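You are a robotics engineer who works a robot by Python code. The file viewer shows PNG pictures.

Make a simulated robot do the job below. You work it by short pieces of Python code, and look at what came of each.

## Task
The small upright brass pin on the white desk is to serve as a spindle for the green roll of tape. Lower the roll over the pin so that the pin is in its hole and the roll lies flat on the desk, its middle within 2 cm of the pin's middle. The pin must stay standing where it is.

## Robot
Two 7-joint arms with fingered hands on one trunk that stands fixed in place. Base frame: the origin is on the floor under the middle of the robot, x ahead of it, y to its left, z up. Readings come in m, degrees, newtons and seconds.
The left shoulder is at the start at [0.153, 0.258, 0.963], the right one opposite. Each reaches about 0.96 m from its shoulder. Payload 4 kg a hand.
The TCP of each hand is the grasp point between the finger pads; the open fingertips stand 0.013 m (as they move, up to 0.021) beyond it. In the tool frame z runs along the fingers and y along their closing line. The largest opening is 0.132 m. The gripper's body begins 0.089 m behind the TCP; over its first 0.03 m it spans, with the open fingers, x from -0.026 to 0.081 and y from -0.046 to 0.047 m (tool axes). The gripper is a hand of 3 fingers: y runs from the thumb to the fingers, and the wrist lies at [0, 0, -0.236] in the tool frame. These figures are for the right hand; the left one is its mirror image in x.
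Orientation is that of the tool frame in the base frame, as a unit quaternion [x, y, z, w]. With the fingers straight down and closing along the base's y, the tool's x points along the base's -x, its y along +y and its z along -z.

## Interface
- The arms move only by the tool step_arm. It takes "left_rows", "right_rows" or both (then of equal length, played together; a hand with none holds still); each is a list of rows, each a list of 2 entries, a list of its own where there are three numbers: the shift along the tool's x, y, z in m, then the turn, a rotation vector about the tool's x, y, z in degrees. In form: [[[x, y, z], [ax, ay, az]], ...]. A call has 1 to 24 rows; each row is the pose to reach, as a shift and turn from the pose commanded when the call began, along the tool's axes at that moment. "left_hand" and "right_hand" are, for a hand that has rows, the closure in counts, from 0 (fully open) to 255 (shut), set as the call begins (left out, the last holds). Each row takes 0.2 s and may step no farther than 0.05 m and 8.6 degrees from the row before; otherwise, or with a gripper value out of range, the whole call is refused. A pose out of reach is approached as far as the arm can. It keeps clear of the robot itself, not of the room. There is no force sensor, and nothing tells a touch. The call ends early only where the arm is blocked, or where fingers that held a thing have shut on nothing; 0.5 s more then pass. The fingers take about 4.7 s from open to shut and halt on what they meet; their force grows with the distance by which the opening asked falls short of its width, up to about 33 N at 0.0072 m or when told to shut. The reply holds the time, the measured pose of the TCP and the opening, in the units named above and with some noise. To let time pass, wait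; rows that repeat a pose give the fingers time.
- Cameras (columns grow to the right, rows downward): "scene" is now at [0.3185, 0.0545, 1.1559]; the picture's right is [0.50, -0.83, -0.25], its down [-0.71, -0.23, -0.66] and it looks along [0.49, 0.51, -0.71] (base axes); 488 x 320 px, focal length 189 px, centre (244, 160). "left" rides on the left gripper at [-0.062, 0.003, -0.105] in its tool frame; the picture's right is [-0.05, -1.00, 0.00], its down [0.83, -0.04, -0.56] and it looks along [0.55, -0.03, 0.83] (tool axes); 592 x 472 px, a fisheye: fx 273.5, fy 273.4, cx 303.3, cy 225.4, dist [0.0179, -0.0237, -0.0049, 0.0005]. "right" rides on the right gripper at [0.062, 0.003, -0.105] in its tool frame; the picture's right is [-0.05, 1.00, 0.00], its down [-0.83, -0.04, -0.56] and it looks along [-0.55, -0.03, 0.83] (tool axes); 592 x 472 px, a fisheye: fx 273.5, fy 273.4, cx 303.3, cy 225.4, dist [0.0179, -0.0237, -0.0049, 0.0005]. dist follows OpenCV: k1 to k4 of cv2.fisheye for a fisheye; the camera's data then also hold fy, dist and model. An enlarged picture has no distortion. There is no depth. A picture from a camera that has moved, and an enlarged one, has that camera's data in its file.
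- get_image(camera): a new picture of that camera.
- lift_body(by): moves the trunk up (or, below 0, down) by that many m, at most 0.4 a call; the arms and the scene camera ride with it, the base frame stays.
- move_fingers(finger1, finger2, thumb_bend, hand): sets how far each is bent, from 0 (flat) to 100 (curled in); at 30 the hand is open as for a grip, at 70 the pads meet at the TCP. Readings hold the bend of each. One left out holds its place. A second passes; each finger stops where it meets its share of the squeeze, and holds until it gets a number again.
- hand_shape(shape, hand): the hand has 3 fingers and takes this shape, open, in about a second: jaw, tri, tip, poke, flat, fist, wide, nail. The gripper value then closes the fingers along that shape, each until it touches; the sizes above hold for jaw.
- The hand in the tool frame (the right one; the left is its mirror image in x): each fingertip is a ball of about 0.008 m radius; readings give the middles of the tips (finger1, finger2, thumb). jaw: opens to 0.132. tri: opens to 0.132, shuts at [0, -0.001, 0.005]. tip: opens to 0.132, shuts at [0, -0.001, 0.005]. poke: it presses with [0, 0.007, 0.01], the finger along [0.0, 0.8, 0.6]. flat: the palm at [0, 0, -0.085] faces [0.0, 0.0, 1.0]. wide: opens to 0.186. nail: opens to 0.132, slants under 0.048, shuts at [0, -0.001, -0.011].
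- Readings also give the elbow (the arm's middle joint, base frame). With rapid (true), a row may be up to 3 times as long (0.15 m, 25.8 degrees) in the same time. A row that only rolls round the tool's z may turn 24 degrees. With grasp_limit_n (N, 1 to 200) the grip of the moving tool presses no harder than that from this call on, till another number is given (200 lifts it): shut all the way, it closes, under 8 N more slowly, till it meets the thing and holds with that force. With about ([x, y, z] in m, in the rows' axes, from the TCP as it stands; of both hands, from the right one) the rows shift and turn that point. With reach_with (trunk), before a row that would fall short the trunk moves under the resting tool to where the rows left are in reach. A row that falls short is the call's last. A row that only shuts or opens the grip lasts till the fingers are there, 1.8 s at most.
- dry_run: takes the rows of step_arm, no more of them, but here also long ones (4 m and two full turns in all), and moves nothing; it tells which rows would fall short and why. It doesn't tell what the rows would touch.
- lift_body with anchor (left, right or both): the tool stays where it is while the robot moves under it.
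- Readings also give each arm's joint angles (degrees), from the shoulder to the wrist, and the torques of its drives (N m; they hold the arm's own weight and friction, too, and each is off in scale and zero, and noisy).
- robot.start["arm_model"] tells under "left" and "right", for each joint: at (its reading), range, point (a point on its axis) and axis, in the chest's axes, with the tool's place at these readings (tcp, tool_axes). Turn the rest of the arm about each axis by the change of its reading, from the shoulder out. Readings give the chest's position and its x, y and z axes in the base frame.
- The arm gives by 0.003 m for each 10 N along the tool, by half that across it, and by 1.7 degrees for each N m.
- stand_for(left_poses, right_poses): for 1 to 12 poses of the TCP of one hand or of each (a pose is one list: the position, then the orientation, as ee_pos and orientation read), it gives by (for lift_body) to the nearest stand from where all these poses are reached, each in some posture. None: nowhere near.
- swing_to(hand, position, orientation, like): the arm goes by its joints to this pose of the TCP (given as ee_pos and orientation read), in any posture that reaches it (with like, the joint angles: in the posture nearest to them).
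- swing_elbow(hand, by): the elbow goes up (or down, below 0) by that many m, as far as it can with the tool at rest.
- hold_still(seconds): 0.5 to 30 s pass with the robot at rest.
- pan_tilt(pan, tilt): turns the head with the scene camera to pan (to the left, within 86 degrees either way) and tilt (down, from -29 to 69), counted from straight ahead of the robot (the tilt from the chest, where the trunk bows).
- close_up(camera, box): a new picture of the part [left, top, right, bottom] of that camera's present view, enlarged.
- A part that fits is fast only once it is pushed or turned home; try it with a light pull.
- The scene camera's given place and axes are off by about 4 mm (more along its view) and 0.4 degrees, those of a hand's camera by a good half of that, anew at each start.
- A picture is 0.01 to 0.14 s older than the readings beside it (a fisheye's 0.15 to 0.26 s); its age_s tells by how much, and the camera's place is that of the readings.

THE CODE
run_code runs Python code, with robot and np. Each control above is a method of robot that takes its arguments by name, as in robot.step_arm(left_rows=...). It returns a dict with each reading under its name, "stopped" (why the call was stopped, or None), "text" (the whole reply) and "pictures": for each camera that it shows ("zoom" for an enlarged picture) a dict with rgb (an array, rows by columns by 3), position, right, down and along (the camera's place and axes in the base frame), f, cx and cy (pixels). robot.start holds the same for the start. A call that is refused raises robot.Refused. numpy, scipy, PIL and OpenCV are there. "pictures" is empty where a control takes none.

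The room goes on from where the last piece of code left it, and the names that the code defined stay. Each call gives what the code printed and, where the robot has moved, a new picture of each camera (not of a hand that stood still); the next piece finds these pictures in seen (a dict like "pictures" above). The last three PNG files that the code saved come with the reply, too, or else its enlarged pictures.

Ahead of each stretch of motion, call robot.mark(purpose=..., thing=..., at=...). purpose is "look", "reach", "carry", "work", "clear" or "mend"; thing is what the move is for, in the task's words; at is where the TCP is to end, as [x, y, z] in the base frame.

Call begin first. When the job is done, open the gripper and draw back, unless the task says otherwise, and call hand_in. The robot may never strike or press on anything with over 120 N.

Request:
begin()

```text
The code runs in /workdir/runs/start0.
time_s: 0.0
left_ee_pos: [0.5026, 0.4555, 1.0547]
left_orientation: [-0.001, 1.0, 0.0, 0.0]
left_gripper_width: 0.1316
left_shape: jaw
left_bend: [30.0, 30.0, 30.0]
left_fingertips: [[-0.0121, 0.0747, 0.0043], [0.0116, 0.074, 0.0053], [-0.0001, -0.0744, 0.004]]
left_joint angles: [32.4, 118.1, 29.5, 106.9, 130.2, -111.5, 121.0]
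left_joint torques: [7.85, 12.82, 8.8, -4.48, -0.98, 0.27, 0.02]
left_elbow: [0.1598, 0.5528, 1.1363]
right_ee_pos: [0.55, 0.0256, 1.0453]
right_orientation: [0.0, 1.0, -0.001, 0.0]
right_gripper_width: 0.132
right_shape: jaw
right_bend: [30.0, 30.0, 30.0]
right_fingertips: [[0.0119, 0.074, 0.005], [-0.0123, 0.0743, 0.0056], [-0.0004, -0.0748, 0.0039]]
right_joint angles: [140.3, 13.3, -66.8, 92.8, 117.5, -115.2, 0.7]
right_joint torques: [12.82, 2.09, 13.07, -1.15, -0.47, 0.12, 0.07]
right_elbow: [0.4568, -0.3093, 1.1109]
trunk travel left (down, up): [-0.039, 0.423]
chest position: [0.1223, 0.0015, 0.9784]
chest axes: [[0.8969, -0.0004, -0.4423], [-0.0004, 1.0, -0.0017], [0.4423, 0.0017, 0.8968]]
head pan, tilt: [34.2, 24.5]
at 0 s; pictures: scene, right, left
```

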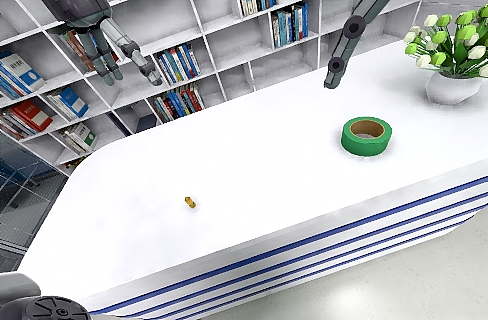

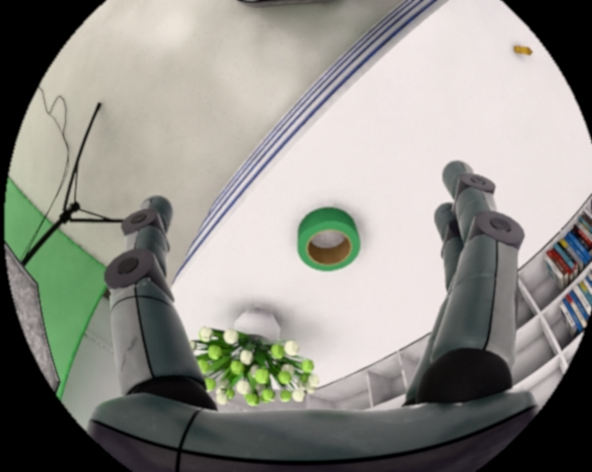

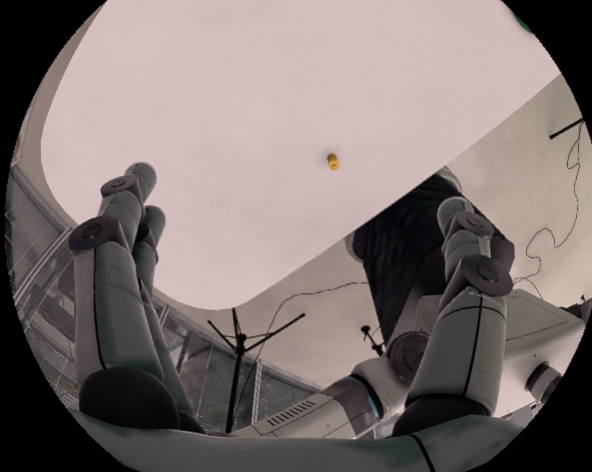

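```python
s=robot.start
print(s.keys())
for k,p in s['pictures'].items():
    print(k,{a:(b if a!='rgb' else b.shape) for a,b in p.items()})
print(s['arm_model'])
from PIL import Image
z1=robot.close_up(camera='scene',box=[330,100,402,172])
z2=robot.close_up(camera='scene',box=[160,177,220,227])
print(z1['text'])
for i,z in enumerate([z1,z2]):
    p=z['pictures']['zoom']
    print({a:(b if a!='rgb' else b.shape) for a,b in p.items()})
```

```text
dict_keys(['stopped', 'text', 'time_s', 'left_ee_pos', 'left_orientation', 'left_gripper_width', 'left_shape', 'left_bend', 'left_fingertips', 'left_joint angles', 'left_joint torques', 'left_elbow', 'right_ee_pos', 'right_orientation', 'right_gripper_width', 'right_shape', 'right_bend', 'right_fingertips', 'right_joint angles', 'right_joint torques', 'right_elbow', 'trunk travel left (down, up)', 'chest position', 'chest axes', 'head pan, tilt', 'pictures', 'arm_model'])
scene {'position': array([0.3185, 0.0545, 1.1559]), 'right': array([ 0.5039, -0.8277, -0.2469]), 'down': array([-0.71  , -0.2341, -0.6642]), 'along': array([ 0.4919,  0.51  , -0.7056]), 'f': 189.3, 'cx': 244.0, 'cy': 160.0, 'age_s': 0.031, 'rgb': (320, 488, 3)}
right {'position': array([0.4878, 0.0299, 1.15  ]), 'right': array([ 5.240e-02,  9.986e-01, -6.000e-04]), 'down': array([ 0.8307, -0.0432,  0.5552]), 'along': array([ 0.5544, -0.0297, -0.8318]), 'f': 273.5, 'cx': 303.3, 'cy': 225.4, 'fy': 273.4, 'dist': array([ 0.0179, -0.0237, -0.0049,  0.0005]), 'model': 'fisheye', 'age_s': 0.217, 'rgb': (472, 592, 3)}
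left {'position': array([0.5663, 0.4584, 1.1584]), 'right': array([ 5.320e-02, -9.986e-01,  2.000e-04]), 'down': array([-0.83 , -0.044,  0.556]), 'along': array([-0.5552, -0.0298, -0.8312]), 'f': 273.5, 'cx': 303.3, 'cy': 225.4, 'fy': 273.4, 'dist': array([ 0.0179, -0.0237, -0.0049,  0.0005]), 'model': 'fisheye', 'age_s': 0.229, 'rgb': (472, 592, 3)}
{'left': {'at': [32.4, 118.11, 29.46, 106.91, 130.16, -111.52, 120.97], 'range': [[-66.0, 170.0], [-23.0, 147.0], [-147.0, 147.0], [2.0, 144.0], [-164.0, 164.0], [-115.0, 115.0], [-172.0, 172.0]], 'point': [[0.034, 0.183, -0.0006], [0.034, 0.2565, -0.0005], [0.0079, 0.3463, 0.04], [-0.0371, 0.5485, 0.1609], [0.0254, 0.5158, 0.262], [0.1947, 0.4505, 0.4503], [0.2192, 0.4506, 0.4011]], 'axis': [[0.0008, -1.0, -0.0016], [0.8411, -0.0002, 0.5408], [0.2555, -0.8812, -0.3977], [0.8287, 0.4115, -0.3793], [-0.5507, 0.4789, -0.6837], [-0.4582, -0.858, -0.2319], [-0.447, -0.003, 0.8945]], 'slides': [False, False, False, False, False, False, False], 'tcp': [0.3003, 0.4512, 0.2388], 'tool_axes': [[-0.8945, -0.0011, -0.447], [-0.0024, 1.0, 0.0022], [0.447, 0.003, -0.8945]]}, 'right': {'at': [140.33, 13.33, -66.8, 92.83, 117.55, -115.18, 0.73], 'range': [[-66.0, 170.0], [-23.0, 147.0], [-147.0, 147.0], [2.0, 144.0], [-164.0, 164.0], [-115.0, 115.0], [-172.0, 172.0]], 'point': [[0.0343, -0.1863, -0.0012], [0.0344, -0.2599, -0.0013], [0.0972, -0.2834, 0.0753], [0.2385, -0.3102, 0.2673], [0.2337, -0.2084, 0.3366], [0.241, 0.0213, 0.4613], [0.2656, 0.0214, 0.4121]], 'axis': [[0.0008, -1.0, -0.0016], [0.7734, 0.0016, -0.6339], [0.617, -0.2313, 0.7522], [-0.7682, -0.3847, 0.5118], [-0.2012, 0.9039, 0.3774], [0.8941, 0.0122, 0.4476], [0.4476, 0.0023, -0.8942]], 'slides': [False, False, False, False, False, False, False], 'tcp': [0.3468, 0.0218,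 0.2499], 'tool_axes': [[-0.8942, 0.0006, -0.4476], [-0.0005, 1.0, 0.0023], [0.4476, 0.0023, -0.8942]]}}
4.44 times; it has an f, cx and cy of its own
{'position': array([0.3185, 0.0545, 1.1559]), 'right': array([ 0.5039, -0.8277, -0.2469]), 'down': array([-0.71  , -0.2341, -0.6642]), 'along': array([ 0.4919,  0.51  , -0.7056]), 'f': 841.3, 'cx': -298.2, 'cy': 266.7, 'age_s': 0.031, 'rgb': (320, 488, 3)}
{'position': array([0.3185, 0.0545, 1.1559]), 'right': array([ 0.5039, -0.8277, -0.2469]), 'down': array([-0.71  , -0.2341, -0.6642]), 'along': array([ 0.4919,  0.51  , -0.7056]), 'f': 1211.4, 'cx': 589.6, 'cy': -108.8, 'age_s': 0.031, 'rgb': (320, 488, 3)}
at 0 s; pictures: 002_zoom.png, 003_zoom.png
```

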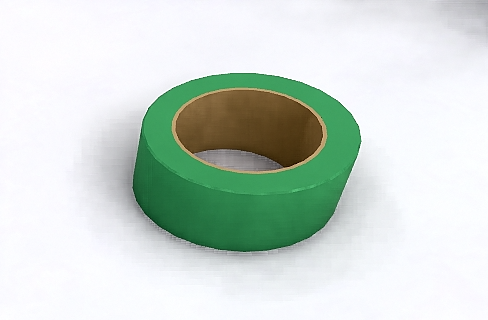

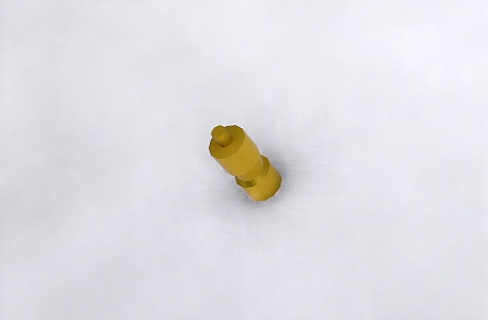

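```python
z3=robot.close_up(camera='right',box=[285,195,375,285])
z4=robot.close_up(camera='left',box=[303,131,363,191])
z5=robot.close_up(camera='right',box=[492,20,552,80])
for i,z in enumerate([z3,z4,z5]):
    p=z['pictures']['zoom']
    print({a:(b if a!='rgb' else b.shape) for a,b in p.items()})
```

```text
{'position': array([0.4878, 0.0299, 1.15  ]), 'right': array([ 5.240e-02,  9.986e-01, -6.000e-04]), 'down': array([ 0.8307, -0.0432,  0.5552]), 'along': array([ 0.5544, -0.0297, -0.8318]), 'f': 1737.7, 'cx': 118.4, 'cy': 198.0, 'age_s': 0.217, 'rgb': (592, 592, 3)}
{'position': array([0.5663, 0.4584, 1.1584]), 'right': array([ 5.320e-02, -9.986e-01,  2.000e-04]), 'down': array([-0.83 , -0.044,  0.556]), 'along': array([-0.5552, -0.0298, -0.8312]), 'f': 2208.4, 'cx': 42.4, 'cy': 838.3, 'age_s': 0.229, 'rgb': (592, 592, 3)}
{'position': array([0.4878, 0.0299, 1.15  ]), 'right': array([ 5.240e-02,  9.986e-01, -6.000e-04]), 'down': array([ 0.8307, -0.0432,  0.5552]), 'along': array([ 0.5544, -0.0297, -0.8318]), 'f': 418.0, 'cx': -304.5, 'cy': 896.2, 'age_s': 0.217, 'rgb': (592, 592, 3)}
at 0 s; pictures: 004_zoom.png, 005_zoom.png, 006_zoom.png
```

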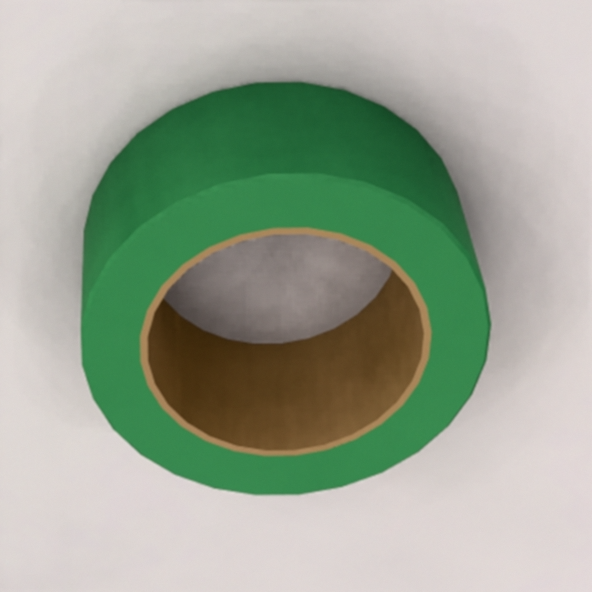

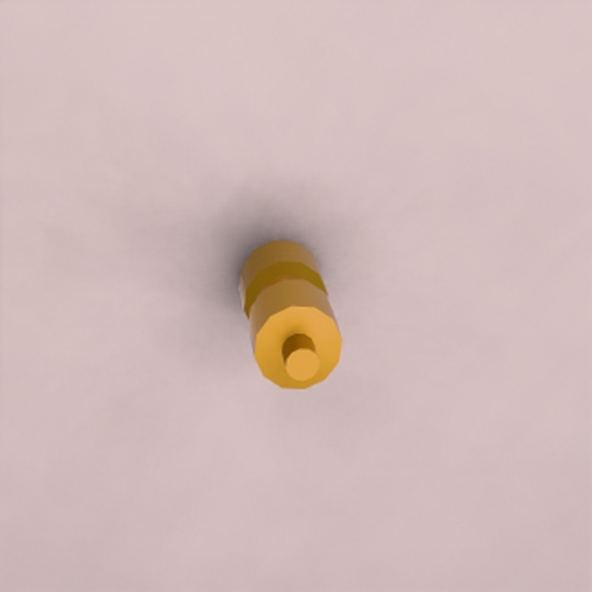

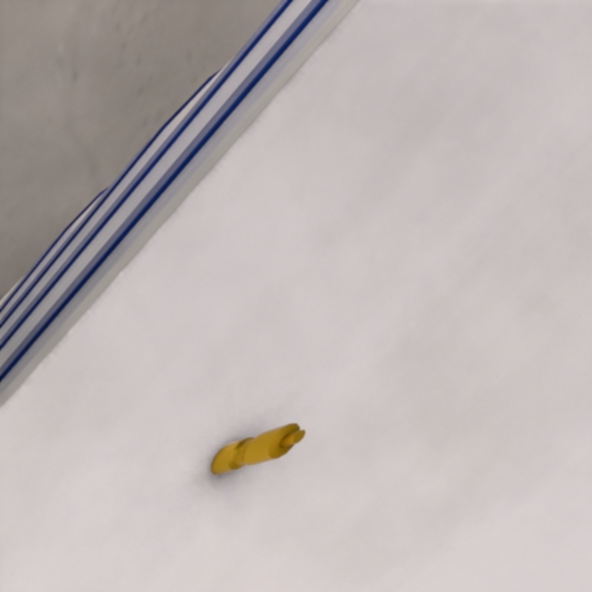

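```python
Z=[z['pictures']['zoom'] for z in (z1,z2,z3,z4,z5)]
def ray(p,u,v):
    if p.get('model')=='fisheye':
        import cv2
        K=np.array([[p['f'],0,p['cx']],[0,p['fy'],p['cy']],[0,0,1]])
        x,y=cv2.fisheye.undistortPoints(np.array([[[u,v]]],float),K,np.array(p['dist'],float))[0,0]
    else:
        x,y=(u-p['cx'])/p['f'],(v-p['cy'])/p['f']
    d=x*p['right']+y*p['down']+p['along']
    return np.array(p['position']),d/np.linalg.norm(d)
def proj(p,X):
    X=np.atleast_2d(X)-p['position']
    c=np.stack([X@p['right'],X@p['down'],X@p['along']],1)
    if p.get('model')=='fisheye':
        r=np.hypot(c[:,0],c[:,1]); th=np.arctan2(r,c[:,2]); k=p['dist']
        td=th*(1+k[0]*th**2+k[1]*th**4+k[2]*th**6+k[3]*th**8)
        return np.stack([p['f']*td*c[:,0]/r+p['cx'],p['fy']*td*c[:,1]/r+p['cy']],1)
    return np.stack([p['f']*c[:,0]/c[:,2]+p['cx'],p['f']*c[:,1]/c[:,2]+p['cy']],1)
def tri(rs):
    A=np.zeros((3,3));b=np.zeros(3)
    for o,d in rs:
        M=np.eye(3)-np.outer(d,d);A+=M;b+=M@o
    X=np.linalg.solve(A,b)
    return X,[round(float(np.linalg.norm(np.cross(X-o,d))),4) for o,d in rs]
def onz(p,u,v,z):
    o,d=ray(p,u,v);return o+d*(z-o[2])/d[2]
print('tip',tri([ray(Z[1],219.5,132),ray(Z[3],302,364),ray(Z[4],302,433)]))
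print('shoulder',tri([ray(Z[1],226.5,142),ray(Z[3],298,347),ray(Z[4],289,440)]))
print('base',tri([ray(Z[1],264,186),ray(Z[3],278,277),ray(Z[4],219,462)]))
print('roll top',tri([ray(Z[0],250,130),ray(Z[2],286,341)]))
import cv2
from scipy.optimize import least_squares
def contour(rgb,mask):
    cs,h=cv2.findContours(mask.astype(np.uint8),cv2.RETR_CCOMP,cv2.CHAIN_APPROX_NONE)
    cs=sorted(cs,key=cv2.contourArea,reverse=True)
    return [c[:,0,:].astype(float) for c in cs[:2]]
def green(rgb):
    r=rgb.astype(int)
    return (r[...,1]>r[...,0]+20)&(r[...,1]>r[...,2]+8)
C={}
for i in (0,2):
    C[i]=contour(Z[i]['rgb'],green(Z[i]['rgb']))
    print([len(c) for c in C[i]])
th=np.linspace(0,2*np.pi,180,endpoint=False)
def circ(c,r,z): return np.stack([c[0]+r*np.cos(th),c[1]+r*np.sin(th),np.full_like(th,z)],1)
def sd(pts,poly):
    hull=cv2.convexHull(poly.astype(np.float32),returnPoints=False)[:,0]
    P=poly[hull];Q=np.roll(P,-1,0);e=Q-P;n=np.stack([e[:,1],-e[:,0]],1);n/=np.linalg.norm(n,axis=1)[:,None]
    if np.mean(np.sum(n*(P-P.mean(0)),1))<0:n=-n
    return np.max(np.einsum('ijk,jk->ij',pts[:,None,:]-P[None],n),1)
def res(x):
    cx,cy,z0,z1_,R,r=x;out=[]
    for i in (0,2):
        outer=proj(Z[i],np.vstack([circ((cx,cy),R,z0),circ((cx,cy),R,z1_)]))
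        inner=proj(Z[i],circ((cx,cy),r,z1_))
        out+= [sd(C[i][0][::5],outer)/Z[i]['f']*400, sd(C[i][1][::5],inner)/Z[i]['f']*400]
    return np.concatenate(out)
f=least_squares(res,[0.73,0.05,0.8,0.84,0.05,0.035],x_scale=0.01)
print(f.x,np.std(f.fun))
```

```text
tip (array([0.41586812, 0.4044539 , 0.78095935]), [0.002, 0.0032, 0.0021])
shoulder (array([0.41634831, 0.40492978, 0.77396392]), [0.0023, 0.0033, 0.0011])
base (array([0.41646202, 0.40511605, 0.73511844]), [0.0038, 0.0027, 0.0019])
roll top (array([0.7846149 , 0.05927675, 0.77813988]), [0.0005, 0.0005])
[602, 356]
[1205, 742]
[0.7892203  0.06013332 0.72676499 0.7746836  0.05586869 0.0400294 ] 0.467310485983729
at 0 s; pictures: none, as the robot has not moved
```

```python
from scipy.spatial.transform import Rotation as Rot, Slerp
R0=Rot.from_quat([0,1,0,0])
def Ry(yaw): return Rot.from_euler('z',yaw,degrees=True)*R0
cmd={h:(np.array(s[h+'_ee_pos']),Rot.from_quat(s[h+'_orientation'])) for h in('left','right')}
def rows_for(h,poses):
    p0,r0=cmd[h]
    return [[r0.inv().apply(np.array(p)-p0).tolist(),np.degrees((r0.inv()*r).as_rotvec()).tolist()] for p,r in poses]
roll=np.array([0.787,0.06]);pin=np.array([0.416,0.405])
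for h in('left','right'):
    for yaw in (-90,-60,-30,0,30,60):
        poses=[([*roll,0.87],Ry(yaw)),([*roll,0.755],Ry(yaw)),([*roll,0.85],Ry(yaw)),([*pin,0.85],Ry(yaw)),([*pin,0.755],Ry(yaw))]
        try:
            r=robot.dry_run(**{h+'_rows':rows_for(h,poses)})
            print(h,yaw,r['text'])
        except robot.Refused as e: print(h,yaw,'refused',e)
a=robot.close_up(camera='scene',box=[50,0,190,100])
b=robot.close_up(camera='scene',box=[300,0,488,170])
```

```text
left -90 left hand would fall short: row 1, 2, 3, 4, 5 (row 1: joint 2 at its end (1 is at the shoulder); short by 0.142 m and 24.0 degrees; another posture of the arm reaches the last pose; with reach_with the robot looks for a place from which the rows are in reach)
left fingertips at the last pose, as now bent (base frame): [[0.49, 0.392, 0.751], [0.49, 0.416, 0.751], [0.341, 0.404, 0.752]]
left -60 left hand would fall short: row 1, 2, 3, 4, 5 (row 1: joint 2 at its end (1 is at the shoulder); short by 0.142 m and 16.0 degrees; another posture of the arm reaches the last pose; with reach_with the robot looks for a place from which the rows are in reach)
left fingertips at the last pose, as now bent (base frame): [[0.486, 0.43, 0.751], [0.474, 0.451, 0.752], [0.351, 0.366, 0.752]]
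left -30 left hand would fall short: row 1, 2, 3, 4, 5 (row 1: joint 2 at its end (1 is at the shoulder); short by 0.142 m and 8.0 degrees; another posture of the arm reaches the last pose; with reach_with the robot looks for a place from which the rows are in reach)
left fingertips at the last pose, as now bent (base frame): [[0.463, 0.462, 0.752], [0.443, 0.474, 0.752], [0.378, 0.339, 0.752]]
left 0 left hand would fall short: row 1, 2, 3, 4, 5 (row 1: joint 2 at its end (1 is at the shoulder); short by 0.142 m and 0.0 degrees; another posture of the arm reaches the last pose; with reach_with the robot looks for a place from which the rows are in reach)
left fingertips at the last pose, as now bent (base frame): [[0.428, 0.478, 0.752], [0.404, 0.478, 0.751], [0.416, 0.329, 0.752]]
left 30 left hand would fall short: row 1, 2, 3, 4, 5 (row 1: joint 2 at its end (1 is at the shoulder); short by 0.142 m and 8.0 degrees; another posture of the arm reaches the last pose; with reach_with the robot looks for a place from which the rows are in reach)
left fingertips at the last pose, as now bent (base frame): [[0.389, 0.474, 0.751], [0.369, 0.462, 0.751], [0.453, 0.339, 0.752]]
left 60 left hand would fall short: row 1, 2, 3, 4, 5 (row 1: joint 2, 7 at its end (1 is at the shoulder); short by 0.203 m and 24.0 degrees; another posture of the arm reaches the last pose; with reach_with the robot looks for a place from which the rows are in reach)
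left fingertips at the last pose, as now bent (base frame): [[0.358, 0.451, 0.751], [0.346, 0.43, 0.751], [0.481, 0.366, 0.752]]
right -90 right hand would fall short: row 4, 5 (row 4: the arm would meet the robot's body; short by 0.265 m and 0.0 degrees; no clear posture reaches the last pose from here; with reach_with the robot looks for a place from which the rows are in reach)
right fingertips at the last pose, as now bent (base frame): [[0.49, 0.416, 0.752], [0.49, 0.392, 0.752], [0.341, 0.404, 0.753]]
right -60 right hand would fall short: row 4, 5 (row 4: the arm would meet the robot's body; short by 0.267 m and 0.0 degrees; no clear posture reaches the last pose from here; with reach_with the robot looks for a place from which the rows are in reach)
right fingertips at the last pose, as now bent (base frame): [[0.474, 0.452, 0.752], [0.486, 0.431, 0.752], [0.351, 0.367, 0.753]]
right -30 right hand would fall short: row 4, 5 (row 4: the arm would meet the robot's body; short by 0.262 m and 0.0 degrees; no clear posture reaches the last pose from here; with reach_with the robot looks for a place from which the rows are in reach)
right fingertips at the last pose, as now bent (base frame): [[0.442, 0.474, 0.752], [0.463, 0.462, 0.752], [0.378, 0.339, 0.753]]
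right 0 right hand would fall short: row 4, 5 (row 4: the arm would meet the robot's body; short by 0.263 m and 0.0 degrees; no clear posture reaches the last pose from here; with reach_with the robot looks for a place from which the rows are in reach)
right fingertips at the last pose, as now bent (base frame): [[0.404, 0.478, 0.752], [0.428, 0.478, 0.752], [0.416, 0.329, 0.753]]
right 30 right hand would fall short: row 4, 5 (row 4: the arm would meet the robot's body; short by 0.252 m and 0.0 degrees; no clear posture reaches the last pose from here; with reach_with the robot looks for a place from which the rows are in reach)
right fingertips at the last pose, as now bent (base frame): [[0.368, 0.462, 0.752], [0.389, 0.474, 0.752], [0.453, 0.339, 0.753]]
right 60 right hand would fall short: row 4, 5 (row 4: the arm would meet the robot's body; short by 0.255 m and 0.0 degrees; no clear posture reaches the last pose from here; with reach_with the robot looks for a place from which the rows are in reach)
right fingertips at the last pose, as now bent (base frame): [[0.346, 0.431, 0.752], [0.358, 0.452, 0.752], [0.481, 0.367, 0.753]]
at 0 s; pictures: scene, 019_zoom.png, 020_zoom.png
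```

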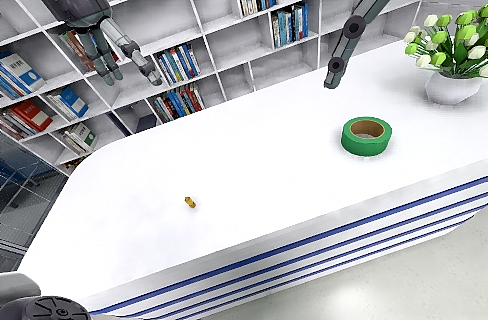

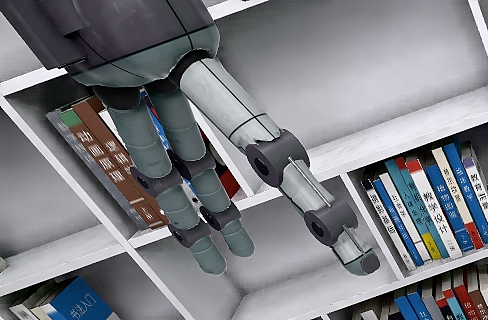

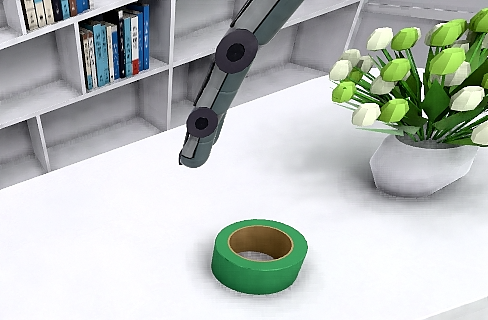

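```python
for h in('left','right'):
    for yaw in (-90,-45,0,45,90):
        P=[[*roll,0.85,*Ry(yaw).as_quat()],[*roll,0.755,*Ry(yaw).as_quat()],[*pin,0.85,*Ry(yaw).as_quat()],[*pin,0.755,*Ry(yaw).as_quat()]]
        P=[[float(v) for v in p] for p in P]
        r=robot.stand_for(**{h+'_poses':P});print(h,yaw,r['text'])
AM=s['arm_model']
chest_p=np.array(s['chest position']);chest_R=np.array(s['chest axes']).T
def fk(h,q,cp=None,cR=None):
    cp=chest_p if cp is None else cp; cR=chest_R if cR is None else cR
    m=AM[h];R=np.eye(3);t=np.zeros(3);pts=[]
    for i in range(7):
        a=np.array(m['axis'][i]);a/=np.linalg.norm(a);p=np.array(m['point'][i])
        pts.append(R@p+t)
        Ri=Rot.from_rotvec(a*np.radians(q[i]-m['at'][i])).as_matrix()
        t=t+R@(p-Ri@p);R=R@Ri
    tcp=R@np.array(m['tcp'])+t;T=R@np.array(m['tool_axes']).T
    return cp+cR@tcp,cR@T,[cp+cR@p for p in pts]
for h in('left','right'):
    p,T,pts=fk(h,s[h+'_joint angles']);print(p,T.round(3),np.round(pts,3))
```

```text
left -90 by: 0.0
left -45 by: 0.0
left 0 by: 0.0
left 45 by: 0.0
left 90 by: 0.0
right -90 by: None
right -45 by: None
right 0 by: None
right 45 by: None
right 90 by: None
[0.4971121  0.45273059 1.05914334] [[-1.    -0.002  0.006]
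 [-0.002  1.     0.   ]
 [-0.006  0.    -1.   ]] [[0.152 0.184 0.963]
 [0.152 0.258 0.962]
 [0.147 0.348 1.01 ]
 [0.16  0.55  1.138]
 [0.261 0.518 1.201]
 [0.496 0.453 1.296]
 [0.496 0.453 1.241]]
[0.54409156 0.02366514 1.04893258] [[-1.    -0.     0.006]
 [-0.     1.     0.   ]
 [-0.006  0.    -1.   ]] [[ 0.153 -0.185  0.962]
 [ 0.153 -0.258  0.962]
 [ 0.243 -0.282  1.003]
 [ 0.455 -0.308  1.113]
 [ 0.481 -0.206  1.177]
 [ 0.543  0.024  1.285]
 [ 0.543  0.024  1.23 ]]
at 0 s; pictures: scene
```

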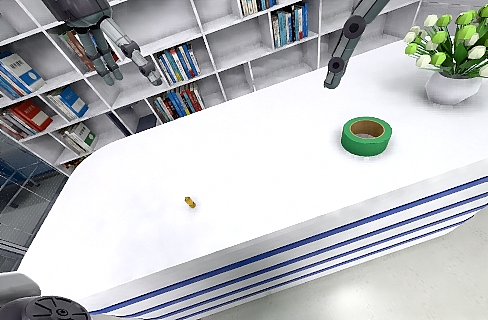

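```python
rng=np.array(AM['left']['range'])
q0=np.array(s['left_joint angles'])
def ik(h,p,R,qi,elb=None,w=1e-4):
    rg=np.array(AM[h]['range'])
    def f(q):
        pp,T,pts=fk(h,q)
        e=[pp-p,0.3*Rot.from_matrix(T@R.as_matrix().T).as_rotvec(),w*np.radians(q-qi)]
        if elb is not None:e.append([0.05*(pts[3][2]-elb)])
        return np.concatenate(e)
    r=least_squares(f,np.clip(qi,rg[:,0]+.1,rg[:,1]-.1),bounds=(rg[:,0],rg[:,1]))
    return r.x,np.linalg.norm(r.fun[:6])
pr,Rr=cmd['right']
rpts=pr+Rr.apply([[0.012,0.074,0.005],[-0.012,0.074,0.005],[0,-0.075,0.004],[0,0.07,-0.03],[0,0.05,-0.07],[-0.02,0.04,-0.1],[-0.02,0.04,-0.14],[0.07,0.03,-0.11],[0,0.03,-0.2]])
def segd(P,a,b):
    t=np.clip((P-a)@(b-a)/np.dot(b-a,b-a),0,1);return np.linalg.norm(P-(a+t[:,None]*(b-a)),axis=1).min()
rs=np.random.RandomState(0)
for name,p in (('pre',[*roll,0.84]),('grasp',[*roll,0.755]),('pin',[*pin,0.755])):
    for yaw in (0,-45):
        print(name,yaw)
        for elb in (0.95,1.0,1.05,1.1,1.15):
            q,e=ik('left',np.array(p),Ry(yaw),np.array([110,30,-40,70,110,-90,60.]),elb)
            pp,T,pts=fk('left',q)
            print('  ',elb,q.round(0),round(e,4),pts[3].round(3),'clear',round(min(segd(rpts,pts[3],pts[5]),segd(rpts,pts[4],pts[5])),3))
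```

```text
pre 0
   0.95 [ 111.    7.  -63.   63.   73. -111.  141.] 0.0 [0.493 0.273 0.95 ] clear 0.105
   1.0 [ 121.   11.  -80.   63.   90. -102.  143.] 0.0 [0.49  0.292 1.   ] clear 0.107
   1.05 [132.  11. -98.  63. 106. -93. 141.] 0.0 [0.481 0.291 1.05 ] clear 0.106
   1.1 [ 142.    6. -117.   61.  125.  -84.  136.] 0.0 [0.465 0.267 1.1  ] clear 0.098
   1.15 [ 153.   -8. -147.   55.  158.  -75.  123.] 0.0 [0.436 0.194 1.141] clear 0.06
pre -45
   0.95 [ 111.    7.  -63.   63.   73. -111.   96.] 0.0 [0.493 0.273 0.95 ] clear 0.105
   1.0 [ 121.   11.  -81.   63.   90. -102.   98.] 0.0 [0.49  0.292 1.   ] clear 0.107
   1.05 [132.  11. -98.  63. 106. -93.  96.] 0.0 [0.481 0.291 1.05 ] clear 0.106
   1.1 [ 142.    6. -117.   61.  125.  -84.   91.] 0.0 [0.465 0.267 1.1  ] clear 0.098
   1.15 [ 153.   -8. -147.   55.  158.  -75.   78.] 0.0 [0.436 0.194 1.141] clear 0.06
grasp 0
   0.95 [113.  13. -81.  67.  84. -97. 144.] 0.0 [0.491 0.302 0.95 ] clear 0.132
   1.0 [123.  13. -97.  67.  98. -88. 144.] 0.0 [0.489 0.303 1.   ] clear 0.119
   1.05 [ 133.    9. -114.   66.  114.  -79.  141.] 0.0 [0.481 0.285 1.05 ] clear 0.101
   1.1 [ 144.   -0. -135.   63.  139.  -69.  132.] 0.0 [0.464 0.234 1.1  ] clear 0.071
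   1.15 [ 147.   -7. -147.   60.  153.  -67.  125.] 0.0001 [0.453 0.199 1.113] clear 0.048
grasp -45
   0.95 [113.  13. -81.  67.  84. -97.  99.] 0.0 [0.491 0.302 0.95 ] clear 0.132
   1.0 [123.  13. -97.  67.  98. -88.  99.] 0.0 [0.489 0.303 1.   ] clear 0.119
   1.05 [ 133.    9. -114.   66.  114.  -79.   96.] 0.0 [0.481 0.285 1.05 ] clear 0.101
   1.1 [ 144.   -0. -135.   63.  139.  -69.   87.] 0.0 [0.464 0.235 1.1  ] clear 0.071
   1.15 [ 147.   -7. -147.   60.  153.  -67.   80.] 0.0001 [0.453 0.199 1.113] clear 0.048
pin 0
   0.95 [ 33. 147. -17. 144. 132. -47. 112.] 0.0206 [0.149 0.451 1.244] clear 0.337
   1.0 [ 33. 147. -17. 144. 132. -47. 112.] 0.0206 [0.149 0.451 1.244] clear 0.337
   1.05 [ 33. 147. -17. 144. 132. -47. 112.] 0.0206 [0.149 0.451 1.244] clear 0.337
   1.1 [ 33. 147. -17. 144. 132. -47. 112.] 0.0206 [0.149 0.451 1.244] clear 0.337
   1.15 [ 33. 147. -17. 144. 132. -47. 112.] 0.0206 [0.149 0.451 1.244] clear 0.337
pin -45
   0.95 [ 33. 147. -17. 144. 132. -47.  67.] 0.0206 [0.149 0.451 1.244] clear 0.337
   1.0 [ 33. 147. -17. 144. 132. -47.  67.] 0.0206 [0.149 0.451 1.244] clear 0.337
   1.05 [ 33. 147. -17. 144. 132. -47.  67.] 0.0206 [0.149 0.451 1.244] clear 0.337
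   1.1 [ 33. 147. -17. 144. 132. -47.  67.] 0.0206 [0.149 0.451 1.244] clear 0.337
   1.15 [ 33. 147. -17. 144. 132. -47.  67.] 0.0206 [0.149 0.451 1.244] clear 0.337
at 0 s; pictures: none, as the robot has not moved
```

```python
for yaw in (0,):
    sols=[]
    for k in range(40):
        qi=rs.uniform(rng[:,0],rng[:,1])
        q,e=ik('left',np.array([*pin,0.755]),Ry(yaw),qi)
        if e<1e-3: sols.append(q)
    for q in sorted(sols,key=lambda q:q[0]):
        print(q.round(0),fk('left',q)[2][3].round(3))
def follow(poses,q,n=8,elb=None,show=True):
    out=[]
    for (pa,ra),(pb,rb) in zip(poses[:-1],poses[1:]):
        sl=Slerp([0,1],Rot.concatenate([ra,rb]))
        for t in np.linspace(0,1,n+1)[1:]:
            p=np.array(pa)*(1-t)+np.array(pb)*t
            q,e=ik('left',p,sl(t),q,elb,w=1e-3)
            pts=fk('left',q)[2]
            if show: print(p.round(3),q.round(0),round(e,4),pts[3].round(3),round(min(segd(rpts,pts[3],pts[5]),segd(rpts,pts[4],pts[5])),3))
    return q
follow([([*roll,0.755],Ry(-45)),([*roll,0.84],Ry(-45)),([*pin,0.84],Ry(-20)),([*pin,0.755],Ry(-20))],np.array([123,13,-97,67,98,-88,99.]),n=5)
```

```text
[ -5.  67.  46. 130. -97. 112. -65.] [0.114 0.58  0.857]
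[ -0.  65.  42. 130. -99. 115. -66.] [0.119 0.575 0.841]
[  0.  65.  42. 130. -99. 115. -66.] [0.119 0.575 0.84 ]
[ 34. 147. -34. 133. -48.  45. -88.] [0.138 0.458 1.238]
[ 38. 140. -34. 132. -55.  51. -81.] [0.125 0.488 1.213]
[ 40. 138. -34. 132. -57.  53. -80.] [0.121 0.498 1.203]
[ 41. 136. -34. 132. -59.  54. -78.] [0.118 0.505 1.196]
[ 68. 113. -46. 131. -78.  78. -67.] [0.092 0.579 1.061]
[ 75. 111. -51. 130. -80.  82. -66.] [0.091 0.585 1.04 ]
[ 92. 107. -65. 130. -83.  88. -65.] [0.092 0.591 1.004]
[0.787 0.06  0.772] [124.  13. -96.  67.  99. -89.  98.] 0.0 [0.488 0.302 1.008] 0.115
[0.787 0.06  0.789] [125.  12. -95.  66. 100. -91.  98.] 0.0 [0.487 0.3   1.015] 0.111
[0.787 0.06  0.806] [127.  12. -95.  65. 100. -92.  98.] 0.0 [0.486 0.298 1.022] 0.109
[0.787 0.06  0.823] [128.  12. -94.  64. 101. -94.  97.] 0.0 [0.485 0.296 1.03 ] 0.107
[0.787 0.06  0.84 ] [129.  11. -93.  63. 102. -95.  97.] 0.0 [0.484 0.293 1.037] 0.107
[0.713 0.129 0.84 ] [132.  31. -94.  92. 104. -94. 111.] 0.0 [0.449 0.407 1.043] 0.133
[0.639 0.198 0.84 ] [134.  48. -94. 112. 105. -95. 119.] 0.0 [0.391 0.49  1.039] 0.13
[0.564 0.267 0.84 ] [137.  65. -93. 128. 107. -97. 123.] 0.0 [0.313 0.553 1.022] 0.171
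[0.49  0.336 0.84 ] [ 139.   83.  -91.  139.  109. -102.  123.] 0.0 [0.217 0.592 0.989] 0.244
[0.416 0.405 0.84 ] [ 49. 147. -14. 144. 139. -62.  91.] 0.0019 [0.071 0.449 1.233] 0.331
[0.416 0.405 0.823] [ 46. 147. -15. 144. 138. -59.  91.] 0.007 [0.085 0.45  1.236] 0.331
[0.416 0.405 0.806] [ 43. 147. -16. 144. 137. -56.  91.] 0.0114 [0.1   0.45  1.239] 0.331
[0.416 0.405 0.789] [ 39. 147. -16. 144. 135. -53.  91.] 0.0152 [0.116 0.45  1.242] 0.332
[0.416 0.405 0.772] [ 36. 147. -17. 144. 134. -50.  92.] 0.0182 [0.133 0.451 1.243] 0.334
[0.416 0.405 0.755] [ 33. 147. -17. 144. 132. -47.  92.] 0.0206 [0.149 0.451 1.244] 0.337
at 0 s; pictures: none, as the robot has not moved
```

```python
def showswing(qa,qb,n=10):
    pa=fk('left',qa)[0];pb=fk('left',qb)[0]
    for t in np.linspace(0,1,n+1):
        q=qa*(1-t)+qb*t;p,T,pts=fk('left',q)
        print('  ',p.round(3),T[:,2].round(2),'dev',round(segd(p[None],pa,pb),3),'elb',pts[3].round(2),'clr',round(min(segd(rpts,pts[3],pts[5]),segd(rpts,pts[4],pts[5]),segd(rpts,pts[5],p)),3))
for qi,yaw in (([125,11,-88,63,97,-98,98.],-30),([125,11,-88,50,-83,98,-60.],-30)):
    q,e=ik('left',np.array([*roll,0.85]),Ry(yaw),np.array(qi),1.02)
    print(q.round(0),e);showswing(q0,q)
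print('flipped follow')
follow([([*roll,0.85],Ry(-30)),([*roll,0.755],Ry(-30)),([*roll,0.83],Ry(-30)),([*pin,0.83],Ry(-0)),([*pin,0.755],Ry(0))],q,n=4)
print('lean at pin, present branch')
for tilt in (5,10,15,20):
    for az in (30,60,90):
        ax=np.array([-np.sin(np.radians(az)),np.cos(np.radians(az)),0])
        R=Rot.from_rotvec(ax*np.radians(tilt))*Ry(0)
        q,e=ik('left',np.array([*pin,0.755]),R,np.array([130,80,-90,135,100,-95,120.]),1.0)
        print(tilt,az,q.round(0),round(e,4),fk('left',q)[2][3].round(2))
```

```text
[ 125.   11.  -85.   63.   95. -100.  112.] 1.3365060417722373e-08
   [0.497 0.453 1.059] [ 0.01  0.   -1.  ] dev 0.0 elb [0.16 0.55 1.14] clr 0.356
   [0.506 0.511 1.023] [ 0.06 -0.19 -0.98] dev 0.069 elb [0.15 0.58 1.08] clr 0.413
   [0.527 0.54  0.968] [ 0.1  -0.37 -0.93] dev 0.13 elb [0.16 0.59 1.01] clr 0.447
   [0.562 0.537 0.909] [ 0.09 -0.51 -0.86] dev 0.181 elb [0.19 0.6  0.96] clr 0.457
   [0.608 0.5   0.855] [ 0.05 -0.6  -0.8 ] dev 0.212 elb [0.24 0.58 0.91] clr 0.444
   [0.658 0.436 0.817] [-0.03 -0.65 -0.76] dev 0.216 elb [0.3  0.56 0.89] clr 0.415
   [0.702 0.354 0.797] [-0.11 -0.63 -0.77] dev 0.194 elb [0.36 0.52 0.88] clr 0.379
   [0.735 0.266 0.792] [-0.18 -0.55 -0.81] dev 0.153 elb [0.41 0.47 0.9 ] clr 0.336
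   [0.757 0.183 0.8  ] [-0.19 -0.41 -0.89] dev 0.104 elb [0.45 0.42 0.93] clr 0.264
   [0.773 0.113 0.819] [-0.14 -0.22 -0.96] dev 0.053 elb [0.48 0.36 0.97] clr 0.182
   [0.787 0.06  0.85 ] [ 0. -0. -1.] dev 0.0 elb [0.49 0.29 1.02] clr 0.107
[125.   8. -87.  38. -88. 100. -89.] 5.7494049354347774e-08
   [0.497 0.453 1.059] [ 0.01  0.   -1.  ] dev 0.0 elb [0.16 0.55 1.14] clr 0.356
   [0.596 0.571 1.068] [ 0.49 -0.02 -0.87] dev 0.155 elb [0.15 0.58 1.08] clr 0.474
   [0.667 0.697 1.075] [ 0.79  0.13 -0.6 ] dev 0.298 elb [0.16 0.6  1.01] clr 0.577
   [0.723 0.779 1.077] [ 0.91  0.3  -0.3 ] dev 0.398 elb [0.2  0.6  0.95] clr 0.583
   [0.787 0.781 1.085] [0.95 0.32 0.01] dev 0.438 elb [0.24 0.58 0.91] clr 0.56
   [0.861 0.682 1.105] [0.95 0.13 0.27] dev 0.433 elb [0.3  0.55 0.88] clr 0.512
   [0.918 0.493 1.117] [ 0.88 -0.27  0.39] dev 0.388 elb [0.36 0.51 0.88] clr 0.445
   [0.922 0.265 1.086] [ 0.66 -0.72  0.22] dev 0.295 elb [0.42 0.46 0.89] clr 0.358
   [0.875 0.081 0.997] [ 0.33 -0.92 -0.23] dev 0.17 elb [0.46 0.4  0.93] clr 0.263
   [0.817 0.015 0.89 ] [ 0.07 -0.65 -0.76] dev 0.068 elb [0.48 0.34 0.97] clr 0.175
   [0.787 0.06  0.85 ] [ 0. -0. -1.] dev 0.0 elb [0.49 0.28 1.02] clr 0.1
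flipped follow
[0.787 0.06  0.826] [123.   9. -87.  40. -88.  98. -89.] 0.0 [0.49  0.28  1.009] 0.102
[0.787 0.06  0.802] [122.  10. -88.  42. -89.  96. -88.] 0.0 [0.491 0.285 0.997] 0.107
[0.787 0.06  0.779] [120.  10. -88.  43. -89.  94. -88.] 0.0 [0.492 0.287 0.986] 0.113
[0.787 0.06  0.755] [118.  11. -89.  43. -90.  92. -87.] 0.0 [0.492 0.289 0.975] 0.121
[0.787 0.06  0.774] [119.  10. -89.  43. -89.  94. -88.] 0.0 [0.492 0.288 0.984] 0.115
[0.787 0.06  0.792] [121.  10. -88.  42. -89.  95. -88.] 0.0 [0.491 0.286 0.993] 0.109
[0.787 0.06  0.811] [122.  10. -88.  41. -88.  97. -88.] 0.0 [0.49  0.283 1.002] 0.105
[0.787 0.06  0.83 ] [124.   9. -87.  40. -88.  98. -89.] 0.0 [0.49 0.28 1.01] 0.102
[0.694 0.146 0.83 ] [123.  34. -86.  76. -86.  99. -69.] 0.0 [0.449 0.421 1.003] 0.131
[0.602 0.232 0.83 ] [123.  55. -85. 100. -84. 101. -59.] 0.0 [0.371 0.518 0.994] 0.141
[0.509 0.319 0.83 ] [124.  77. -83. 117. -81. 102. -57.] 0.0 [0.257 0.582 0.982] 0.223
[0.416 0.405 0.83 ] [126. 102. -82. 128. -80. 106. -63.] 0.0 [0.113 0.597 0.96 ] 0.33
[0.416 0.405 0.811] [125. 103. -84. 129. -82. 103. -64.] 0.0 [0.107 0.596 0.959] 0.329
[0.416 0.405 0.792] [124. 104. -86. 129. -84. 100. -64.] 0.0 [0.102 0.595 0.958] 0.329
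[0.416 0.405 0.774] [122. 105. -88. 130. -86.  98. -64.] 0.0 [0.098 0.595 0.958] 0.33
[0.416 0.405 0.755] [121. 105. -90. 130. -87.  95. -65.] 0.0 [0.095 0.594 0.958] 0.332
lean at pin, present branch
5 30 [ 35. 141. -18. 144. 129. -53. 115.] 0.0058 [0.14 0.48 1.22]
5 60 [ 34. 147. -19. 144. 137. -47. 108.] 0.0044 [0.14 0.45 1.24]
5 90 [ 35. 147. -21. 144. 137. -45. 106.] 0.0099 [0.14 0.45 1.24]
10 30 [ 92. 104. -61. 143. 108. -92. 130.] 0.0 [0.11 0.59 1.  ]
10 60 [ 95. 108. -63. 144. 109. -87. 127.] 0.0007 [0.08 0.59 1.  ]
10 90 [ 51. 130. -31. 144. 125. -59. 113.] 0.0069 [0.09 0.53 1.16]
15 30 [ 87. 102. -56. 139. 112. -95. 129.] 0.0 [0.12 0.6  1.  ]
15 60 [ 96. 107. -65. 141. 113. -88. 124.] 0.0 [0.09 0.59 1.  ]
15 90 [ 96. 114. -66. 144. 113. -79. 120.] 0.0015 [0.05 0.58 1.01]
20 30 [ 81. 100. -51. 136. 116. -97. 128.] 0.0 [0.13 0.6  1.  ]
20 60 [ 95. 107. -65. 137. 118. -89. 121.] 0.0 [0.09 0.59 1.  ]
20 90 [102. 115. -72. 142. 116. -80. 116.] 0.0 [0.04 0.58 1.  ]
at 0 s; pictures: none, as the robot has not moved
```

```python
pR=s['pictures']['right'];pL=s['pictures']['left']
def intool(h,p,u,v,x):
    o,d=ray(p,u,v);p0,r0=cmd[h];o=r0.inv().apply(o-p0);d=r0.inv().apply(d)
    return (o+d*(x-o[0])/d[0]).round(4)
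print('f1 tip',intool('right',pR,457,173,0.012),'dip',intool('right',pR,477,183,0.022),'pip',intool('right',pR,499,226,0.023),'mcp',intool('right',pR,468,380,0.024))
print('th tip',intool('right',pR,158,209,0.0),'dip',intool('right',pR,140,222,0.011),'pip',intool('right',pR,127,267,0.012),'mcp',intool('right',pR,170,400,0.013))
a=robot.close_up(camera='right',box=[390,140,560,410])
b=robot.close_up(camera='right',box=[80,180,240,410])
# flower pot
print(tri([ray(s['pictures']['scene'],447,97),ray(pR,258,322)]))
print(onz(s['pictures']['scene'],440,103,0.73),onz(pR,258,309,0.73))
```

```text
f1 tip [0.012  0.0801 0.0125] dip [ 0.022   0.0695 -0.0202] pip [ 0.023   0.0586 -0.0507] mcp [ 0.024   0.0271 -0.0915]
th tip [ 0.     -0.0769  0.0107] dip [ 0.011  -0.0669 -0.0198] pip [ 0.012  -0.0558 -0.0491] mcp [ 0.013  -0.0242 -0.0894]
(array([ 1.15225548, -0.14175468,  0.66337113]), [0.0007, 0.0007])
[ 1.00521898 -0.10019947  0.73      ] [ 1.00688338 -0.10827278  0.73      ]
at 0 s; pictures: 033_zoom.png, 034_zoom.png
```

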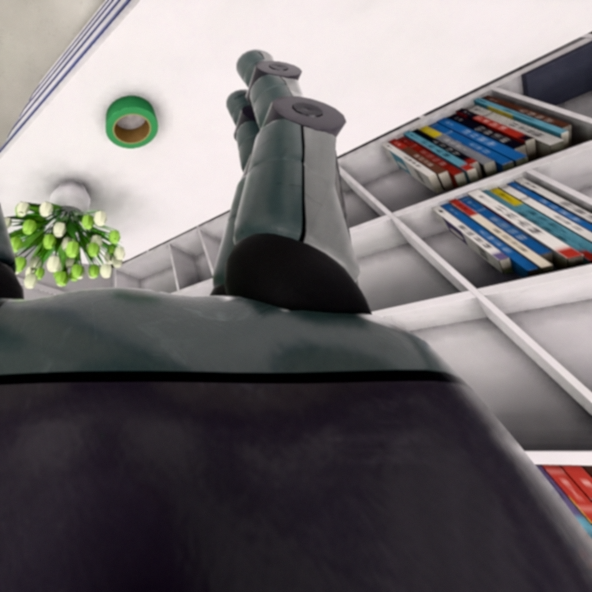

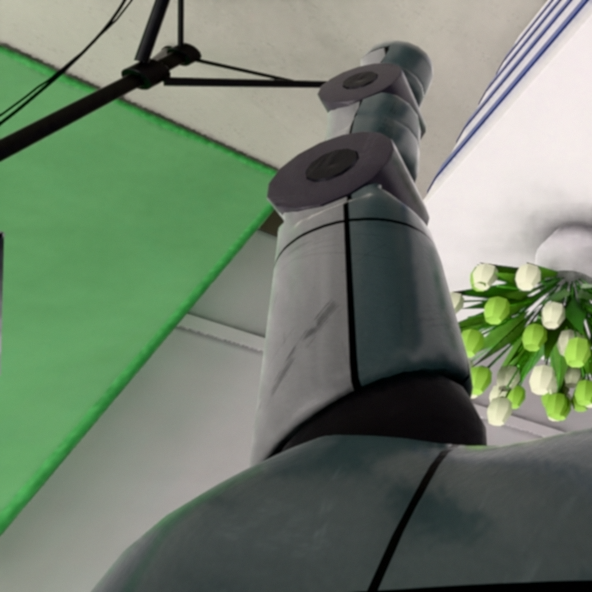

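```python
def RL(yaw,tilt): return Rot.from_euler('z',yaw,degrees=True)*Rot.from_euler('y',tilt,degrees=True)*R0
def line(pa,ra,pb,rb,n):
    sl=Slerp([0,1],Rot.concatenate([ra,rb]))
    return [(np.array(pa)*(1-t)+np.array(pb)*t,sl(t)) for t in np.linspace(0,1,n+1)[1:]]
def dry(poses,h='left'):
    try: return robot.dry_run(**{h+'_rows':rows_for(h,poses)})['text'].split('\n')[0]
    except robot.Refused as e: return 'refused '+str(e)
p0,r0=cmd['left']
print(dry(line(p0,r0,[*roll,0.85],RL(-20,0),20)))
print(dry(line(p0,r0,[*roll,0.85],RL(-20,15),20)))
for via in ([0.62,0.42,0.9],[0.72,0.35,0.9],[0.55,0.4,0.88],[0.7,0.4,1.0]):
  for tl in (0,15):
    P=[(via,RL(-10,tl/2)),([*roll,0.84],RL(-20,tl)),([*roll,0.76],RL(-20,tl)),([*roll,0.83],RL(-20,tl)),([*pin,0.84],RL(20,tl)),([*pin,0.76],RL(20,tl))]
    print(via,tl,dry(P))
```

```text
left hand would fall short: row 15, 16, 17, 18, 19, 20 (row 15: joint 2 at its end (1 is at the shoulder); short by 0.008 m and 0.0 degrees; another posture of the arm reaches the last pose; with reach_with the robot looks for a place from which the rows are in reach)
left hand would fall short: row 14, 15, 16, 17, 18, 19, 20 (row 14: joint 2, 6 at its end (1 is at the shoulder); short by 0.025 m and 1.0 degrees; no clear posture reaches the last pose from here; it does with the tool turned by [12.0, -27.0, -6.0] degrees about the base axes; with reach_with the robot looks for a place from which the rows are in reach)
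[0.62, 0.42, 0.9] 0 left hand would fall short: row 2, 3, 4, 5, 6 (row 2: joint 2 at its end (1 is at the shoulder); short by 0.125 m and 3.0 degrees; another posture of the arm reaches the last pose; with reach_with the robot looks for a place from which the rows are in reach)
[0.62, 0.42, 0.9] 15 left hand would fall short: row 2, 3, 4, 5 (row 2: joint 2 at its end (1 is at the shoulder); short by 0.179 m and 6.0 degrees; another posture of the arm reaches the last pose; with reach_with the robot looks for a place from which the rows are in reach)
[0.72, 0.35, 0.9] 0 left hand would fall short: row 2, 3, 4, 5, 6 (row 2: joint 2 at its end (1 is at the shoulder); short by 0.149 m and 5.0 degrees; another posture of the arm reaches the last pose; with reach_with the robot looks for a place from which the rows are in reach)
[0.72, 0.35, 0.9] 15 left hand would fall short: row 2, 3, 4, 5 (row 2: joint 2 at its end (1 is at the shoulder); short by 0.208 m and 8.0 degrees; another posture of the arm reaches the last pose; with reach_with the robot looks for a place from which the rows are in reach)
[0.55, 0.4, 0.88] 0 left hand would fall short: row 2, 3, 4, 5, 6 (row 2: joint 2 at its end (1 is at the shoulder); short by 0.116 m and 3.0 degrees; another posture of the arm reaches the last pose; with reach_with the robot looks for a place from which the rows are in reach)
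[0.55, 0.4, 0.88] 15 left hand would fall short: row 2, 3, 4, 5 (row 2: joint 2 at its end (1 is at the shoulder); short by 0.164 m and 5.0 degrees; another posture of the arm reaches the last pose; with reach_with the robot looks for a place from which the rows are in reach)
[0.7, 0.4, 1.0] 0 left hand would fall short: row 2, 3, 4, 5, 6 (row 2: joint 2 at its end (1 is at the shoulder); short by 0.169 m and 5.0 degrees; another posture of the arm reaches the last pose; with reach_with the robot looks for a place from which the rows are in reach)
[0.7, 0.4, 1.0] 15 left hand would fall short: row 2, 3, 4, 5 (row 2: joint 2, 6 at its end (1 is at the shoulder); short by 0.246 m and 8.0 degrees; another posture of the arm reaches the last pose; with reach_with the robot looks for a place from which the rows are in reach)
at 0 s; pictures: scene
```

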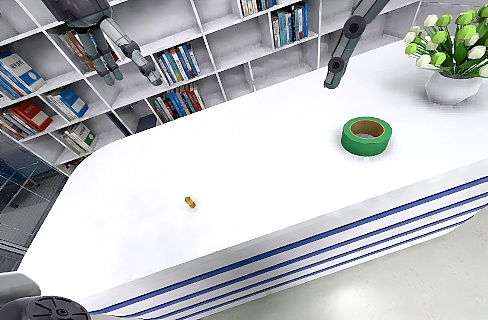

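```python
handpts=np.array([[0.028,0.082,0.013],[-0.028,0.082,0.013],[0,-0.084,0.013],[-0.081,0.046,-0.089],[-0.081,-0.046,-0.089]])
def evalswing(qa,qb,n=20):
    pa=fk('left',qa)[0];pb=fk('left',qb)[0];dev=0;low=9;clr=9;L=0;pl=pa;tz=9
    for t in np.linspace(0,1,n+1):
        q=qa*(1-t)+qb*t;p,T,pts=fk('left',q)
        dev=max(dev,segd(p[None],pa,pb));low=min(low,(p+handpts@T.T)[:,2].min());tz=min(tz,p[2])
        clr=min(clr,segd(rpts,pts[3],pts[5]),segd(rpts,pts[4],pts[5]));L+=np.linalg.norm(p-pl);pl=p
    return np.round([dev,low,tz,clr,L/np.linalg.norm(pb-pa)],3)
for p in ([0.787,0.06,0.88],[0.775,0.11,0.90],[0.74,0.17,0.93],[0.68,0.26,0.96]):
  for yaw,tl in ((-110,-15),(-90,-15),(0,0)):
    for elb in (1.02,1.07,1.12):
        q,e=ik('left',np.array(p),RL(yaw,tl),np.array([125,20,-88,63,97,-98,60.]),elb)
        print(p,yaw,tl,q.round(0),round(e,4),fk('left',q)[2][3].round(2),evalswing(q0,q))
```

```text
[0.787, 0.06, 0.88] -110 -15 [125.  13. -78.  58. 104. -99.  28.] 0.0 [0.49 0.31 1.02] [0.209 0.763 0.825 0.141 1.486]
[0.787, 0.06, 0.88] -110 -15 [135.  13. -99.  56. 122. -91.  24.] 0.0 [0.47 0.3  1.07] [0.191 0.759 0.827 0.142 1.428]
[0.787, 0.06, 0.88] -110 -15 [ 146.    5. -125.   52.  147.  -84.   14.] 0.0 [0.46 0.26 1.12] [0.174 0.743 0.815 0.126 1.447]
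[0.787, 0.06, 0.88] -90 -15 [125.  18. -80.  67. 103. -94.  51.] 0.0 [0.48 0.34 1.02] [0.198 0.771 0.835 0.149 1.442]
[0.787, 0.06, 0.88] -90 -15 [135.  18. -98.  66. 118. -85.  48.] 0.0 [0.47 0.33 1.07] [0.181 0.772 0.841 0.15  1.387]
[0.787, 0.06, 0.88] -90 -15 [ 146.   13. -117.   63.  136.  -77.   41.] 0.0 [0.45 0.31 1.12] [0.163 0.766 0.84  0.142 1.379]
[0.787, 0.06, 0.88] 0 0 [ 125.    9.  -79.   60.   91. -105.  142.] 0.0 [0.49 0.28 1.02] [0.225 0.743 0.806 0.105 1.542]
[0.787, 0.06, 0.88] 0 0 [135.   9. -98.  59. 109. -96. 140.] 0.0 [0.48 0.28 1.07] [0.204 0.743 0.812 0.109 1.477]
[0.787, 0.06, 0.88] 0 0 [ 146.    4. -120.   57.  130.  -86.  133.] 0.0 [0.46 0.25 1.12] [0.184 0.734 0.809 0.098 1.477]
[0.775, 0.11, 0.9] -110 -15 [ 125.   21.  -76.   65.  104. -103.   29.] 0.0 [0.48 0.35 1.02] [0.194 0.788 0.847 0.179 1.508]
[0.775, 0.11, 0.9] -110 -15 [135.  21. -95.  63. 119. -94.  25.] 0.0 [0.46 0.35 1.07] [0.178 0.785 0.849 0.182 1.452]
[0.775, 0.11, 0.9] -110 -15 [ 146.   16. -116.   61.  137.  -86.   18.] 0.0 [0.45 0.33 1.12] [0.164 0.775 0.844 0.174 1.448]
[0.775, 0.11, 0.9] -90 -15 [125.  25. -77.  72. 103. -97.  51.] 0.0 [0.47 0.38 1.02] [0.184 0.795 0.855 0.183 1.466]
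[0.775, 0.11, 0.9] -90 -15 [136.  25. -95.  72. 116. -88.  48.] 0.0 [0.45 0.37 1.07] [0.17  0.794 0.859 0.187 1.413]
[0.775, 0.11, 0.9] -90 -15 [ 147.   22. -113.   70.  132.  -81.   42.] 0.0 [0.44 0.36 1.12] [0.155 0.789 0.86  0.181 1.397]
[0.775, 0.11, 0.9] 0 0 [ 125.   17.  -76.   68.   92. -108.  142.] 0.0 [0.48 0.33 1.02] [0.208 0.771 0.83  0.142 1.564]
[0.775, 0.11, 0.9] 0 0 [135.  18. -94.  67. 106. -99. 140.] 0.0 [0.47 0.33 1.07] [0.19  0.77  0.835 0.146 1.5  ]
[0.775, 0.11, 0.9] 0 0 [ 146.   14. -112.   66.  122.  -90.  136.] 0.0 [0.45 0.31 1.12] [0.174 0.765 0.836 0.142 1.483]
[0.74, 0.17, 0.93] -110 -15 [ 125.   32.  -72.   76.  106. -107.   31.] 0.0 [0.45 0.41 1.02] [0.168 0.827 0.88  0.223 1.546]
[0.74, 0.17, 0.93] -110 -15 [137.  32. -90.  75. 118. -98.  27.] 0.0 [0.44 0.41 1.07] [0.157 0.824 0.882 0.226 1.494]
[0.74, 0.17, 0.93] -110 -15 [ 148.   29. -109.   73.  131.  -91.   21.] 0.0 [0.42 0.4  1.12] [0.147 0.817 0.881 0.224 1.477]
[0.74, 0.17, 0.93] -90 -15 [ 125.   35.  -73.   82.  105. -101.   52.] 0.0 [0.44 0.43 1.02] [0.161 0.832 0.887 0.223 1.505]
[0.74, 0.17, 0.93] -90 -15 [138.  36. -91.  82. 116. -93.  49.] 0.0 [0.43 0.43 1.07] [0.15  0.83  0.89  0.225 1.456]
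[0.74, 0.17, 0.93] -90 -15 [ 149.   33. -109.   80.  128.  -85.   44.] 0.0 [0.41 0.42 1.12] [0.139 0.825 0.89  0.224 1.436]
[0.74, 0.17, 0.93] 0 0 [ 125.   28.  -72.   80.   94. -113.  144.] 0.0 [0.46 0.39 1.02] [0.181 0.812 0.866 0.182 1.606]
[0.74, 0.17, 0.93] 0 0 [ 136.   29.  -89.   80.  106. -104.  142.] 0.0 [0.44 0.4  1.07] [0.168 0.811 0.871 0.185 1.546]
[0.74, 0.17, 0.93] 0 0 [ 147.   27. -106.   79.  117.  -95.  139.] 0.0 [0.43 0.39 1.12] [0.155 0.807 0.872 0.182 1.517]
[0.68, 0.26, 0.96] -110 -15 [ 126.   47.  -69.   89.  112. -112.   31.] 0.0 [0.4  0.49 1.02] [0.134 0.872 0.918 0.283 1.657]
[0.68, 0.26, 0.96] -110 -15 [ 141.   48.  -90.   88.  121. -103.   27.] 0.0 [0.38 0.49 1.07] [0.129 0.865 0.917 0.284 1.623]
[0.68, 0.26, 0.96] -110 -15 [ 155.   45. -110.   87.  131.  -96.   21.] 0.0 [0.36 0.48 1.12] [0.124 0.856 0.912 0.283 1.627]
[0.68, 0.26, 0.96] -90 -15 [ 127.   50.  -70.   94.  111. -106.   51.] 0.0 [0.38 0.5  1.02] [0.128 0.875 0.923 0.278 1.612]
[0.68, 0.26, 0.96] -90 -15 [143.  51. -91.  93. 119. -98.  47.] 0.0 [0.36 0.5  1.07] [0.123 0.869 0.922 0.278 1.581]
[0.68, 0.26, 0.96] -90 -15 [ 158.   48. -111.   92.  129.  -90.   42.] 0.0 [0.34 0.49 1.12] [0.118 0.86  0.919 0.278 1.585]
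[0.68, 0.26, 0.96] 0 0 [ 129.   45.  -73.   94.  103. -115.  144.] 0.0 [0.41 0.47 1.03] [0.143 0.861 0.907 0.223 1.713]
[0.68, 0.26, 0.96] 0 0 [ 140.   45.  -87.   94.  109. -108.  142.] 0.0 [0.39 0.48 1.07] [0.137 0.857 0.908 0.223 1.68 ]
[0.68, 0.26, 0.96] 0 0 [ 154.   44. -106.   93.  118. -100.  138.] 0.0 [0.37 0.47 1.12] [0.13  0.85  0.906 0.223 1.667]
at 0 s; pictures: none, as the robot has not moved
```

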